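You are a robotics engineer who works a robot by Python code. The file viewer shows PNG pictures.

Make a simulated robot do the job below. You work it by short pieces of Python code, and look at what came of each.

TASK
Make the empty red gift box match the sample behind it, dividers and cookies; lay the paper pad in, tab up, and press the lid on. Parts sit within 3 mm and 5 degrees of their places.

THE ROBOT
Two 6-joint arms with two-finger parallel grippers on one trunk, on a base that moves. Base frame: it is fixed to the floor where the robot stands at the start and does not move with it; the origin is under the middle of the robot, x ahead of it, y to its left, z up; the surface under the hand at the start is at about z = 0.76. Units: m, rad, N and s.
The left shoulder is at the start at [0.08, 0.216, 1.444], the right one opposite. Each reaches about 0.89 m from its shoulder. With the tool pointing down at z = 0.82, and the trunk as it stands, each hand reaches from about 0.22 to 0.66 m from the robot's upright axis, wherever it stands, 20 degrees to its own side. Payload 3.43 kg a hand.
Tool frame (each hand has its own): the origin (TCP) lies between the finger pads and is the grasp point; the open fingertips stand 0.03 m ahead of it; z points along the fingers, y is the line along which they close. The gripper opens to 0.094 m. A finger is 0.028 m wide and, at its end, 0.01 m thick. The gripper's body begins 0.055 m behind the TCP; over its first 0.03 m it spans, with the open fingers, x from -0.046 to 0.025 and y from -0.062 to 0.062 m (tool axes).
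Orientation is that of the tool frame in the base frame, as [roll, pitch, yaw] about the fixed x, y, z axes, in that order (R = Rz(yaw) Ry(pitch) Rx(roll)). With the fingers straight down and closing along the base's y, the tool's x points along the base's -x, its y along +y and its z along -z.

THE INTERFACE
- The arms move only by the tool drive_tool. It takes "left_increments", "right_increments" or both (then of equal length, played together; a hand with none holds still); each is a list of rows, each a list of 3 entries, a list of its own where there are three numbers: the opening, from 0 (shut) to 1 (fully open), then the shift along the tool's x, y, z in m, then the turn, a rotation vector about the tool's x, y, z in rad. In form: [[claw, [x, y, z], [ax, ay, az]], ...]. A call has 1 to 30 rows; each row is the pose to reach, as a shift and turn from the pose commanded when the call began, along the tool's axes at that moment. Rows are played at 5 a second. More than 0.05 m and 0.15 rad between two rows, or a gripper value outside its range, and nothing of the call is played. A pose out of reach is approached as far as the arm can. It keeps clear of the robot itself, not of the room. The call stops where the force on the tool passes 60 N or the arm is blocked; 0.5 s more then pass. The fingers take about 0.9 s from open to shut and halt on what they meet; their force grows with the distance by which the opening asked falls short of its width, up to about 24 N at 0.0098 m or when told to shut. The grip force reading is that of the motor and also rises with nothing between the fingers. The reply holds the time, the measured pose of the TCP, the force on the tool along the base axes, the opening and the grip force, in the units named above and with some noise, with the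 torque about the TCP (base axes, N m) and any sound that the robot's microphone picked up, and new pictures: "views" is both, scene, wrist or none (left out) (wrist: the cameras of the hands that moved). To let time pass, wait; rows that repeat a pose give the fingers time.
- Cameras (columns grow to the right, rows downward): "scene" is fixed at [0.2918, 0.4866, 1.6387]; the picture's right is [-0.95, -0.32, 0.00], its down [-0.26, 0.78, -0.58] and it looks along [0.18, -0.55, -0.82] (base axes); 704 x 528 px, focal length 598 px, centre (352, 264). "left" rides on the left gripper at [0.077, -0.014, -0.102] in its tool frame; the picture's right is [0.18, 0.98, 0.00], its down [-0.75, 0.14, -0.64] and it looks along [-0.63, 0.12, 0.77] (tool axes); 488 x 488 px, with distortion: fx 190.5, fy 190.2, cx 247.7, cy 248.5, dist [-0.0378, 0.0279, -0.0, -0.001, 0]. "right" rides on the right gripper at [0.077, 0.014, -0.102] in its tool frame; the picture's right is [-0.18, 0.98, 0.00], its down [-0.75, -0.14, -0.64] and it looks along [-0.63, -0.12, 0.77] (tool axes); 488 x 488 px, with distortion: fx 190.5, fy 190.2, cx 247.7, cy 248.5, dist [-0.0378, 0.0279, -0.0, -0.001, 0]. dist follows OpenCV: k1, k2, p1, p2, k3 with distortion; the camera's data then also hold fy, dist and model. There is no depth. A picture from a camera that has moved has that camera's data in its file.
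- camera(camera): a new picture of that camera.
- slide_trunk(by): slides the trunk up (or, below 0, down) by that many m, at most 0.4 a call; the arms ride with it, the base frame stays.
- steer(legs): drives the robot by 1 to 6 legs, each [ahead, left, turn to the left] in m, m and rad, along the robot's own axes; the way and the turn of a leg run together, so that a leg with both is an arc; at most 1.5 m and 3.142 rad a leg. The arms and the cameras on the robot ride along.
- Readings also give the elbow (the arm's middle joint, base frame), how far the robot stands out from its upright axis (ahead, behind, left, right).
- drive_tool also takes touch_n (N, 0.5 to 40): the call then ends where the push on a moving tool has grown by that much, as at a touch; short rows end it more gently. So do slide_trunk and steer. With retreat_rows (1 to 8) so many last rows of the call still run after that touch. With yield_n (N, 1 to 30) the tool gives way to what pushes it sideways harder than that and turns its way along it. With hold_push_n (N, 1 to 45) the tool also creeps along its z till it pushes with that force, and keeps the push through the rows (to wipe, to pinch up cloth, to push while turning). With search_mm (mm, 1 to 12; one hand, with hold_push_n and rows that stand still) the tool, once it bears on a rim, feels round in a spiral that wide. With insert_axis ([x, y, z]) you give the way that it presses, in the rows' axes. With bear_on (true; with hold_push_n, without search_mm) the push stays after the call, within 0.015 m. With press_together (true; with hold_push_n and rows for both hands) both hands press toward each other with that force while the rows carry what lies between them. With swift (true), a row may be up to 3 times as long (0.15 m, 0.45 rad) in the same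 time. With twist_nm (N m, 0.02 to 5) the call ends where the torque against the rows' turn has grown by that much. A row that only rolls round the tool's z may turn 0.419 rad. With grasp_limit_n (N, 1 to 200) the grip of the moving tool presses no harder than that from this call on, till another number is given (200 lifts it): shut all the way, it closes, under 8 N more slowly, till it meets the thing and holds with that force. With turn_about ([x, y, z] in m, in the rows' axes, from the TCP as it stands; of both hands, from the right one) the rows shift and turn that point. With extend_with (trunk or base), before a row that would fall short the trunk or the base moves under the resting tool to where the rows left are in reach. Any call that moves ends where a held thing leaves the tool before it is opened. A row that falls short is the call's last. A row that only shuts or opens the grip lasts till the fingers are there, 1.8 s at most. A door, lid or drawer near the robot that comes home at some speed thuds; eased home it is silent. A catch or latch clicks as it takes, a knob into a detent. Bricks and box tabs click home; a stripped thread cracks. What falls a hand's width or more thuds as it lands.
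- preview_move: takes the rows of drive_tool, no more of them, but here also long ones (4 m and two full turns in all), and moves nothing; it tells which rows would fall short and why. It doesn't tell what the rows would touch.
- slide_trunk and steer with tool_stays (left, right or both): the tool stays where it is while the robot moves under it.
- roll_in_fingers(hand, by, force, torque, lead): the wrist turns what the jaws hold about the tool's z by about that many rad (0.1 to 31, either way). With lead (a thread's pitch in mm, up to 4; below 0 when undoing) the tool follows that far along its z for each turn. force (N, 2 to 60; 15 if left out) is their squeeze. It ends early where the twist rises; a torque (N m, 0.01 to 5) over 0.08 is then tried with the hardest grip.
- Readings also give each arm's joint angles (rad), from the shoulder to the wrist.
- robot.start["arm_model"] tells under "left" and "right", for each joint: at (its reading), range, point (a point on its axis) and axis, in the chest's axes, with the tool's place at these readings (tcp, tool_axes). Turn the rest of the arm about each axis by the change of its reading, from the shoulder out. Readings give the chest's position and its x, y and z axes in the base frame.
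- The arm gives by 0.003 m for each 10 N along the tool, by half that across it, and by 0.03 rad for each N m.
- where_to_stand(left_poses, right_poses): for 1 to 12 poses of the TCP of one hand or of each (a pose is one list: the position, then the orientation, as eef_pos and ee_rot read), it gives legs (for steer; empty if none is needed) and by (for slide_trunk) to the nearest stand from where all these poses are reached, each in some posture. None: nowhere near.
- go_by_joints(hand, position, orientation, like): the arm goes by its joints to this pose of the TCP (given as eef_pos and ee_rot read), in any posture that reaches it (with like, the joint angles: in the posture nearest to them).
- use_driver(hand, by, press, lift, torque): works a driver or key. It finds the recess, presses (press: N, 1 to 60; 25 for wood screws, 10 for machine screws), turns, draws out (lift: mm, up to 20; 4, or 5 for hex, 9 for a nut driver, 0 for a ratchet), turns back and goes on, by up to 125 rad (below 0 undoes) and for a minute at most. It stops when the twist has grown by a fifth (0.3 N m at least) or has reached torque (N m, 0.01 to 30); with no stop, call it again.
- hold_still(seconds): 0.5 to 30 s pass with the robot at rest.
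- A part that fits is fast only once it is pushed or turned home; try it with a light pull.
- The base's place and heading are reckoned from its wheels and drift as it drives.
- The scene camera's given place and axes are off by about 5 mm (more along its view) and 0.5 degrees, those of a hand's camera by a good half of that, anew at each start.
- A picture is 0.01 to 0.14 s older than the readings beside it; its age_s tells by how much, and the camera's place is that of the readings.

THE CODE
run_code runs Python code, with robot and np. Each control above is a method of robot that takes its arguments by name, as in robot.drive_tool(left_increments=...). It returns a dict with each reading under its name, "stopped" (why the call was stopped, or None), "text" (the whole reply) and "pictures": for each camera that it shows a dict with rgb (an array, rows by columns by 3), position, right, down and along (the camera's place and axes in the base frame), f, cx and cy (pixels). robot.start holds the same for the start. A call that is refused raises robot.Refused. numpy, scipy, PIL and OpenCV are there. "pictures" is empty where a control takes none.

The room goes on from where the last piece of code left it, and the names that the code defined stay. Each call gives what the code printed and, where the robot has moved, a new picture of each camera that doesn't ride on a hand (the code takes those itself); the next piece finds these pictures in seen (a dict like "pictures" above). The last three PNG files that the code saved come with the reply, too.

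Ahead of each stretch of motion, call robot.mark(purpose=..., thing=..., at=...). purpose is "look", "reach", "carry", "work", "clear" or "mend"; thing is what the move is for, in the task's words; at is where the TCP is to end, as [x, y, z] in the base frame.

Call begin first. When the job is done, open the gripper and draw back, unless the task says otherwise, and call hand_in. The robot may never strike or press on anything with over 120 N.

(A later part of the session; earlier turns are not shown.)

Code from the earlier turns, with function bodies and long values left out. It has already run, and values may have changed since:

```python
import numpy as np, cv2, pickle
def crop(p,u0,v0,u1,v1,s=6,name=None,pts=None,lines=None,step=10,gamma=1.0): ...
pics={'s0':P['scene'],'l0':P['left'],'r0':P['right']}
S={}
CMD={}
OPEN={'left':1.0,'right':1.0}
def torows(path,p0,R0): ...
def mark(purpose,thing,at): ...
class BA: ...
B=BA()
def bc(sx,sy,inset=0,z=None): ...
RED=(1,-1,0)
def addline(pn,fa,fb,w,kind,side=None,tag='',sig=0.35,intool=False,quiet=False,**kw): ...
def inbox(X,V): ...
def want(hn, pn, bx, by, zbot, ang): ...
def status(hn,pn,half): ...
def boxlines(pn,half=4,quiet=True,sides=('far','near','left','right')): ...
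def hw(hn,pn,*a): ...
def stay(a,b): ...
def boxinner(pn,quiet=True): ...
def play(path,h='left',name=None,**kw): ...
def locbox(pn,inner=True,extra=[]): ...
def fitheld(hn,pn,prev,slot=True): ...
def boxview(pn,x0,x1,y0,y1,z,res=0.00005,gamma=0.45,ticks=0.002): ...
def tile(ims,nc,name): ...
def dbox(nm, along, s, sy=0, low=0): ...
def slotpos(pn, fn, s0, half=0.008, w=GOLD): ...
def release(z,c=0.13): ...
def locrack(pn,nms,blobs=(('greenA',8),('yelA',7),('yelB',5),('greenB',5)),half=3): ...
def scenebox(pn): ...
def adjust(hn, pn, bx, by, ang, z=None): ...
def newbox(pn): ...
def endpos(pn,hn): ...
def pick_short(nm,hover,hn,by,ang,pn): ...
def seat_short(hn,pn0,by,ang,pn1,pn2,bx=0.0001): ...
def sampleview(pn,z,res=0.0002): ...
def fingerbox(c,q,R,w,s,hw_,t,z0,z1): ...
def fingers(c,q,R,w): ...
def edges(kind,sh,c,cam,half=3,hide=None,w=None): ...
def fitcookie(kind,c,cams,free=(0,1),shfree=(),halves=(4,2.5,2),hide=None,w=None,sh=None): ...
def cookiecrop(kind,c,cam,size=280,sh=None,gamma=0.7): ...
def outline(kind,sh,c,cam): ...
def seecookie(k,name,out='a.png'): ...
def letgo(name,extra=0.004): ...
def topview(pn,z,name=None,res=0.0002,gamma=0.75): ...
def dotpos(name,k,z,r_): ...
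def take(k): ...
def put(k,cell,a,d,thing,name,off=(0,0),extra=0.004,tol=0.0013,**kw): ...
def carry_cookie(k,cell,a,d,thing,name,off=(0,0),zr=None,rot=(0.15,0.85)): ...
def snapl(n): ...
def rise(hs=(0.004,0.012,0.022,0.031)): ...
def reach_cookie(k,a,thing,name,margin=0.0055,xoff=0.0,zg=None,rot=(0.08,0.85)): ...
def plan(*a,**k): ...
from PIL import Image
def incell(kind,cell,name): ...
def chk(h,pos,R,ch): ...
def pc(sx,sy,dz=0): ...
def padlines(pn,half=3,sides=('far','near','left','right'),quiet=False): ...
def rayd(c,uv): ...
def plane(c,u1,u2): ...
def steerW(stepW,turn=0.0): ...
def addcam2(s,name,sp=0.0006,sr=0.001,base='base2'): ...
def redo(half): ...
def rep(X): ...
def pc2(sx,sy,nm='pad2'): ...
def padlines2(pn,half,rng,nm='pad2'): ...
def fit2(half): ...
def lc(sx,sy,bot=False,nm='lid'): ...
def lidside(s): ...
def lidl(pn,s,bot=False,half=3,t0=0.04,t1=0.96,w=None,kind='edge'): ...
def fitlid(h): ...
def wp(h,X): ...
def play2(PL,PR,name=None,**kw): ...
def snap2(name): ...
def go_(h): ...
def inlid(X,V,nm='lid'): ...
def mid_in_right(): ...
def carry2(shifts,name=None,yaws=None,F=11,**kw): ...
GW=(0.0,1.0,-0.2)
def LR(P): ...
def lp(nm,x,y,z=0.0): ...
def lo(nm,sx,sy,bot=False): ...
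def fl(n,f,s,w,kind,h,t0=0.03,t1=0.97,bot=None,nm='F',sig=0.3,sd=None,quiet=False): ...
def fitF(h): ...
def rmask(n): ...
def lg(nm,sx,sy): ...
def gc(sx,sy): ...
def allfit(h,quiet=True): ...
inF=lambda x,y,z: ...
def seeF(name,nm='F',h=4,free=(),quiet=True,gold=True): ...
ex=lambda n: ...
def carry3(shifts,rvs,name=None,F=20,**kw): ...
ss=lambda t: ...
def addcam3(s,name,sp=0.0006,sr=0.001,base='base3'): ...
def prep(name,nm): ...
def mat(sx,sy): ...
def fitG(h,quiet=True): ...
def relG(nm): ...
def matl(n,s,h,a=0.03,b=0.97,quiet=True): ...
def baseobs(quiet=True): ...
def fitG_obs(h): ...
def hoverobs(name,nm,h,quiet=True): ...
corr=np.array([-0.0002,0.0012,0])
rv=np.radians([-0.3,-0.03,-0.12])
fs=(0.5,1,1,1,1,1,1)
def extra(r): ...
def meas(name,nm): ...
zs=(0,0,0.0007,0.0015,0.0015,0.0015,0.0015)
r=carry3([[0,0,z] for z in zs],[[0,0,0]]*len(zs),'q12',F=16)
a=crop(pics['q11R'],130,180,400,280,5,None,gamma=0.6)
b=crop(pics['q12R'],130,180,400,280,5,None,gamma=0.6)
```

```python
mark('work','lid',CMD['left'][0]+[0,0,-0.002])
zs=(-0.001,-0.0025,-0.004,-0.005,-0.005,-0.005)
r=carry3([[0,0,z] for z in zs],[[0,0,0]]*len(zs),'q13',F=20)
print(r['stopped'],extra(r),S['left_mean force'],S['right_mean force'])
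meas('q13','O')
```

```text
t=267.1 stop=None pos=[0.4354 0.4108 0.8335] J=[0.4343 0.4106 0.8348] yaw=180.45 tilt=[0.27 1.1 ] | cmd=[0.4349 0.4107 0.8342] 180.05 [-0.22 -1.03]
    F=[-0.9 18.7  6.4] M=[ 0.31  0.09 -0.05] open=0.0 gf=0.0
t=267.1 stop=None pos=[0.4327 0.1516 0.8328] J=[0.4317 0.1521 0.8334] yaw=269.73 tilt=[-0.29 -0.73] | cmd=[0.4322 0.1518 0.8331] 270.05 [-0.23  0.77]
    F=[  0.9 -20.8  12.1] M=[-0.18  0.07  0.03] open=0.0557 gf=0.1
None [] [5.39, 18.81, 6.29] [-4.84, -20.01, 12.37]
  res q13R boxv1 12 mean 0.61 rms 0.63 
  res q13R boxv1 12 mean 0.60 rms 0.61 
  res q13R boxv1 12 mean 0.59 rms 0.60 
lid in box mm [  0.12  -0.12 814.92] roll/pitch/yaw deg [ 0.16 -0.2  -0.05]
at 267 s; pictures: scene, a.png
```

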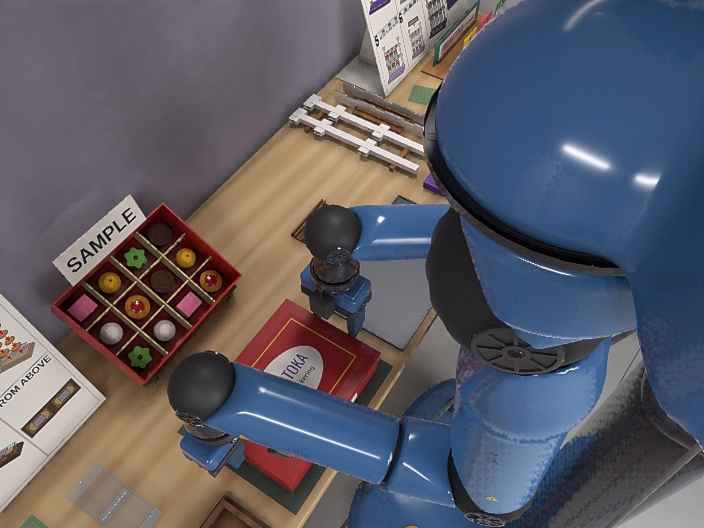

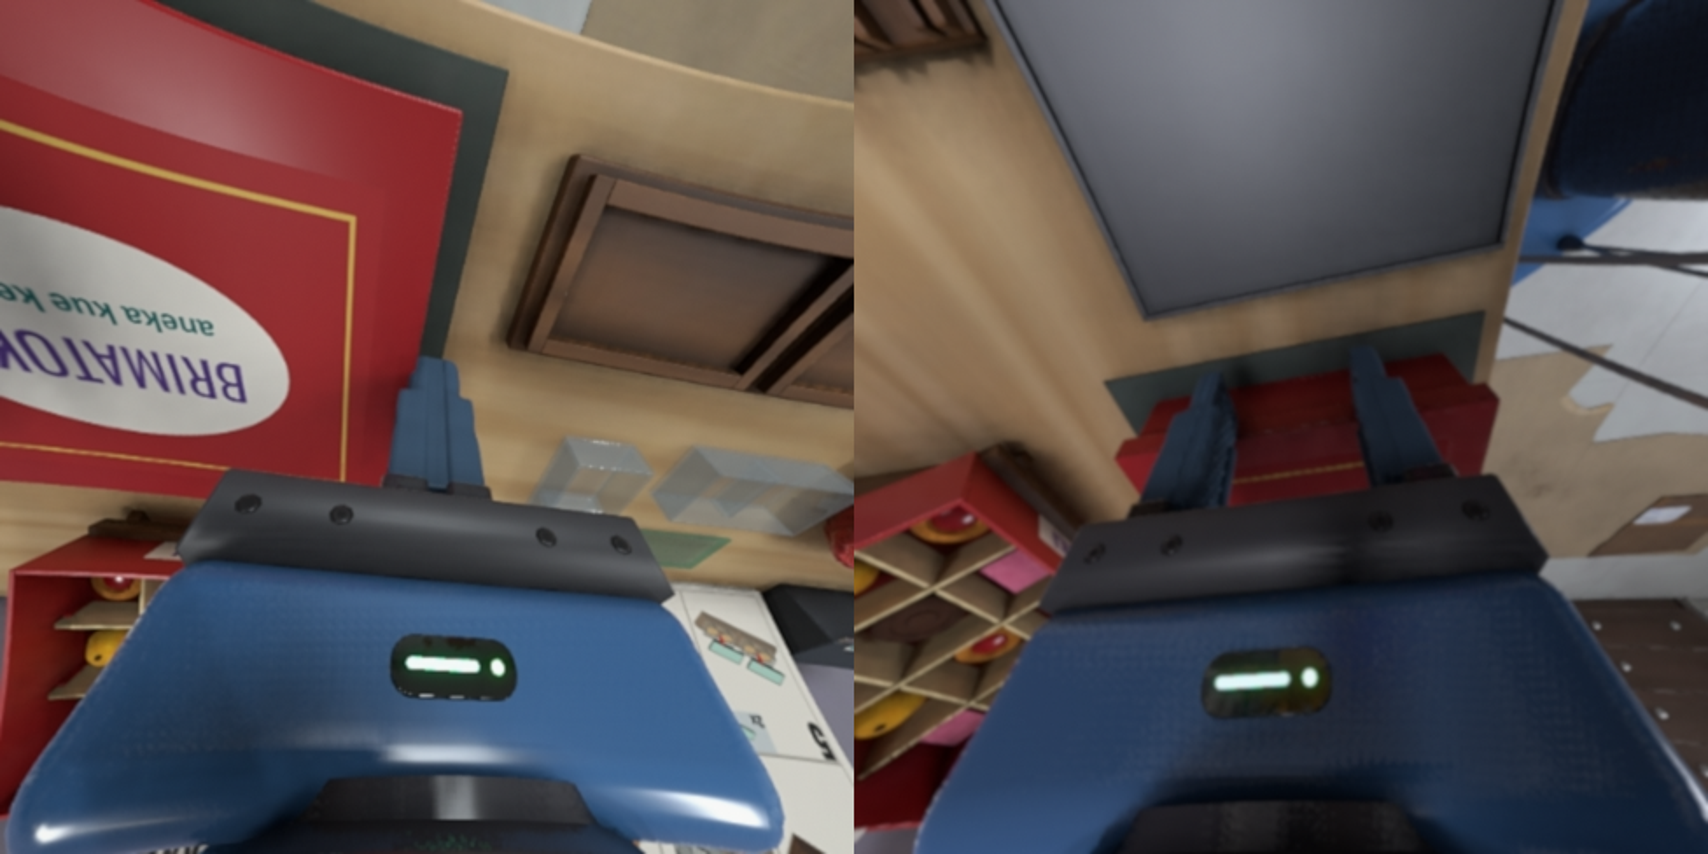

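```python
pl,Rl=CMD['left']; pr,Rr=CMD['right']; c_=OPEN['right']
prof=[(0.002,0.0015,0),(0.006,0.0025,0),(0.013,0.006,0),(0.024,0.016,0),(0.037,0.030,0.1),(0.05,0.042,0.35),(0.061,0.049,0.6),(0.068,0.052,0.85),(0.07,0.053,1.0)]
PL=[(pl+[0,o,u],Rl,g) for o,u,g in prof]; PR=[(pr+[0,-o,u],Rr,c_+(1-c_)*g) for o,u,g in prof]
txt=robot.preview_move(left_increments=torows(PL,*CMD['left']),right_increments=torows(PR,*CMD['right']))['text']; print(txt)
assert 'every row is in reach' in txt
mark('clear','lid',PL[-1][0])
r=play2(PL,PR,'q14'); print(extra(r))
crop(pics['q14S'],170,270,430,520,4,'b.png',gamma=0.8)
```

```text
every row is in reach
t=269.2 stop=None pos=[0.4339 0.4741 0.8844] J=[0.4335 0.4732 0.8837] yaw=180.31 tilt=[0.26 0.14] | cmd=[0.4349 0.4807 0.8872] 180.05 [-0.22 -1.03]
    F=[ 0.9  0.1 -0.3] M=[ 0.02 -0.    0.  ] open=0.0936 gf=0.0
t=269.2 stop=None pos=[0.4318 0.0896 0.8841] J=[0.4308 0.0885 0.8831] yaw=269.99 tilt=[-0.35 -0.09] | cmd=[0.4322 0.0818 0.8861] 270.05 [-0.23  0.77]
    F=[ 0.7 -0.7  0.7] M=[-0.01 -0.02  0.02] open=0.094 gf=0.1
[]
at 269 s; pictures: scene, a.png, b.png
```

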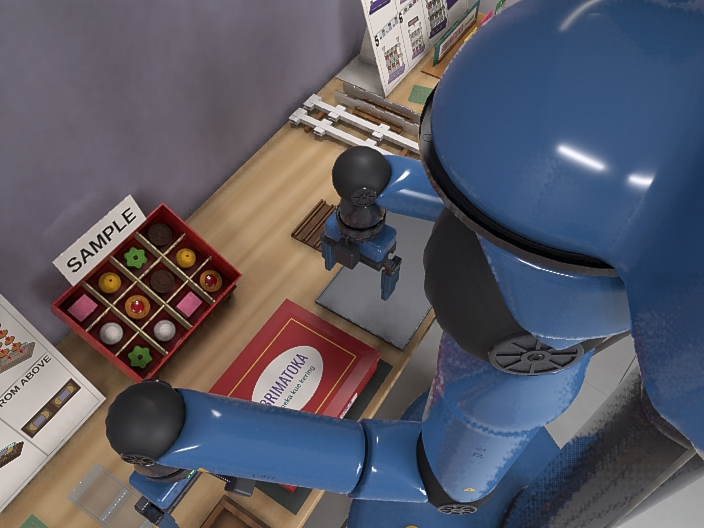

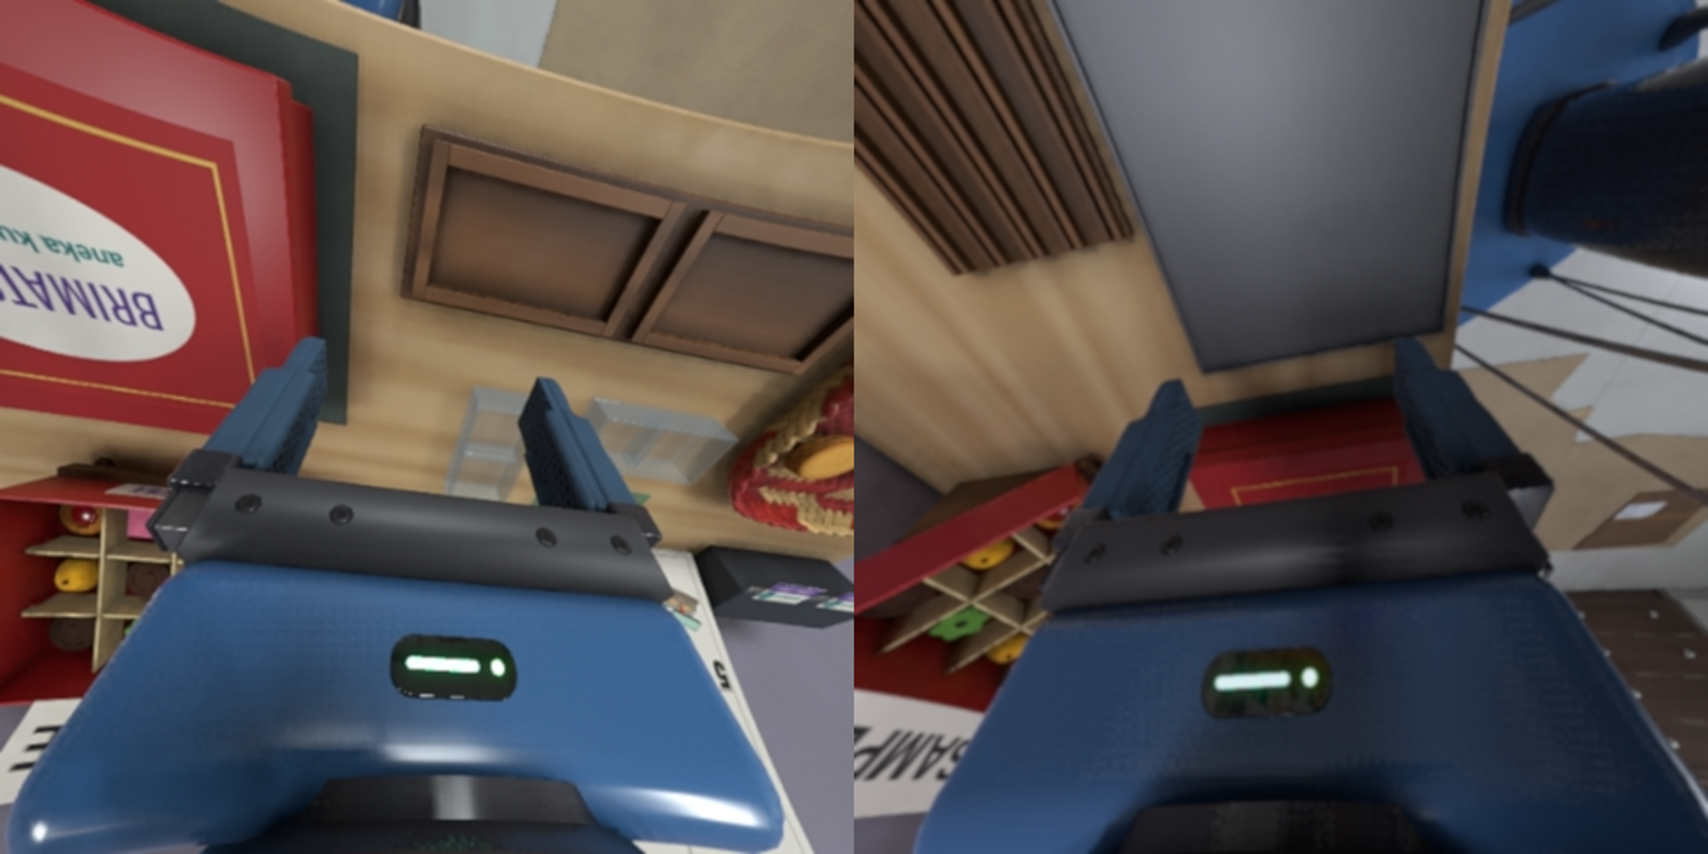

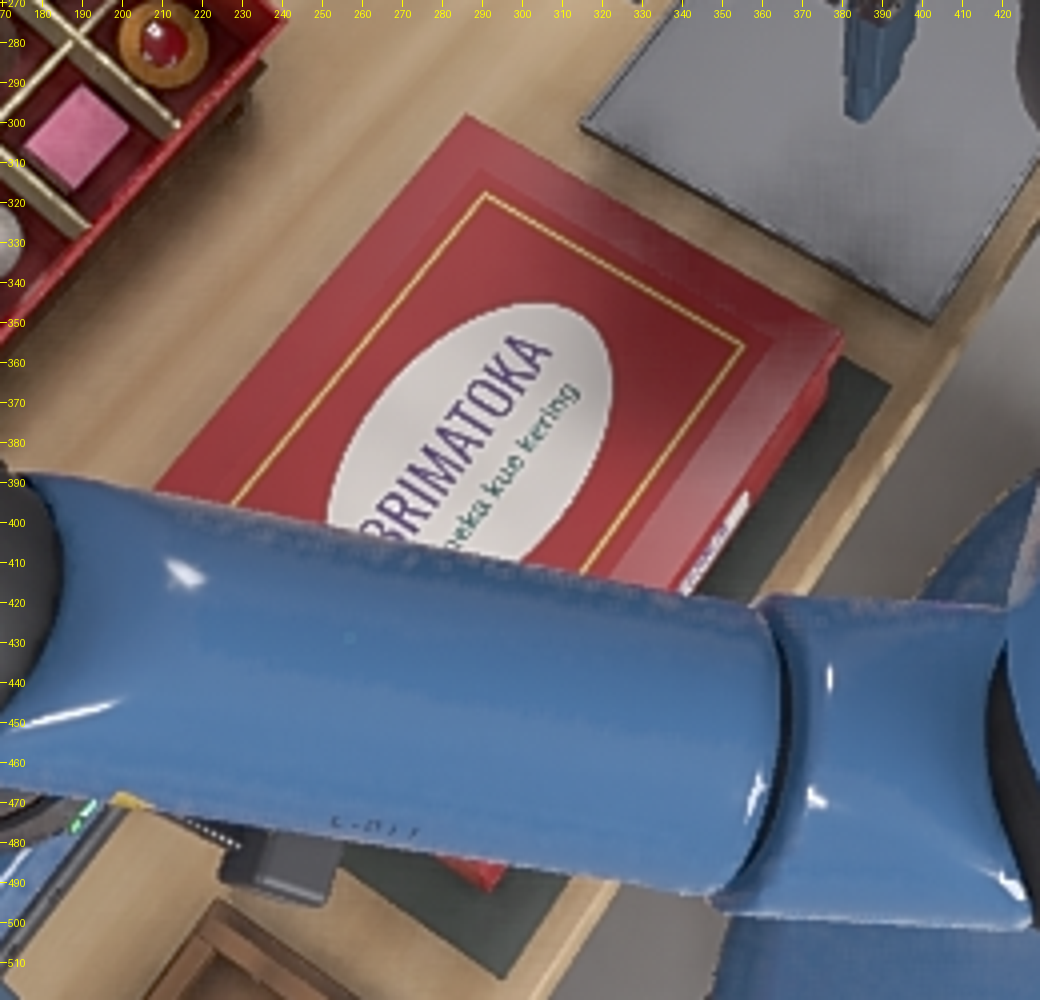

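```python
for k in'LRS': B.addcam('q14'+k)
rmask('q14R'); B.add('Z',B.vals()['O'],[0.003,0.003,0.003,0.02,0.02,0.02])
for h in(5,3):
    B.obs=[]; q=dict(nm='Z',quiet=True); seeF('q14','Z',h)
    matl('q14L','near',h,0.02,0.4); matl('q14L','left',h); matl('q14R','right',h,0.25,0.75)
    addline('q14L',bc(1,1,0,'zt'),bc(-1,1,0,'zt'),RED,'edge',half=h,n=30,quiet=True,tag='boxleft')
    fl('q14S',lg,'near',GW,'ridge',2,0.52,**q);fl('q14S',lg,'far',GW,'ridge',2,0.25,**q);fl('q14S',lg,'right',GW,'ridge',2,**q);fl('q14S',lo,'far',RED,'edge',2,0.25,**q)
    B.solve(['Z','d_q14L','d_q14R'])
relG('Z')
Image.fromarray(np.hstack([pics['s0']['rgb'],pics['q14S']['rgb']]).astype(np.uint8)).save('a.png')
```

```text
lid in box mm [  0.12  -0.25 814.81] roll/pitch/yaw deg [-0.02 -0.12  0.05]
at 269 s; pictures: a.png
```

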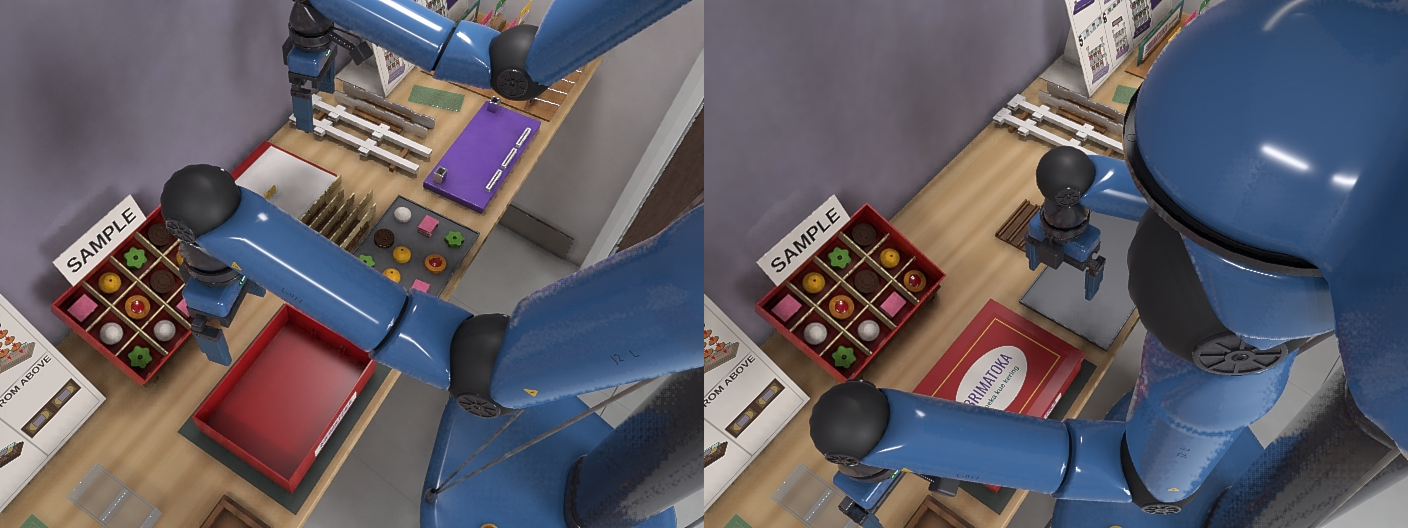

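Request:
hand_in()

```text
Handed in.
```

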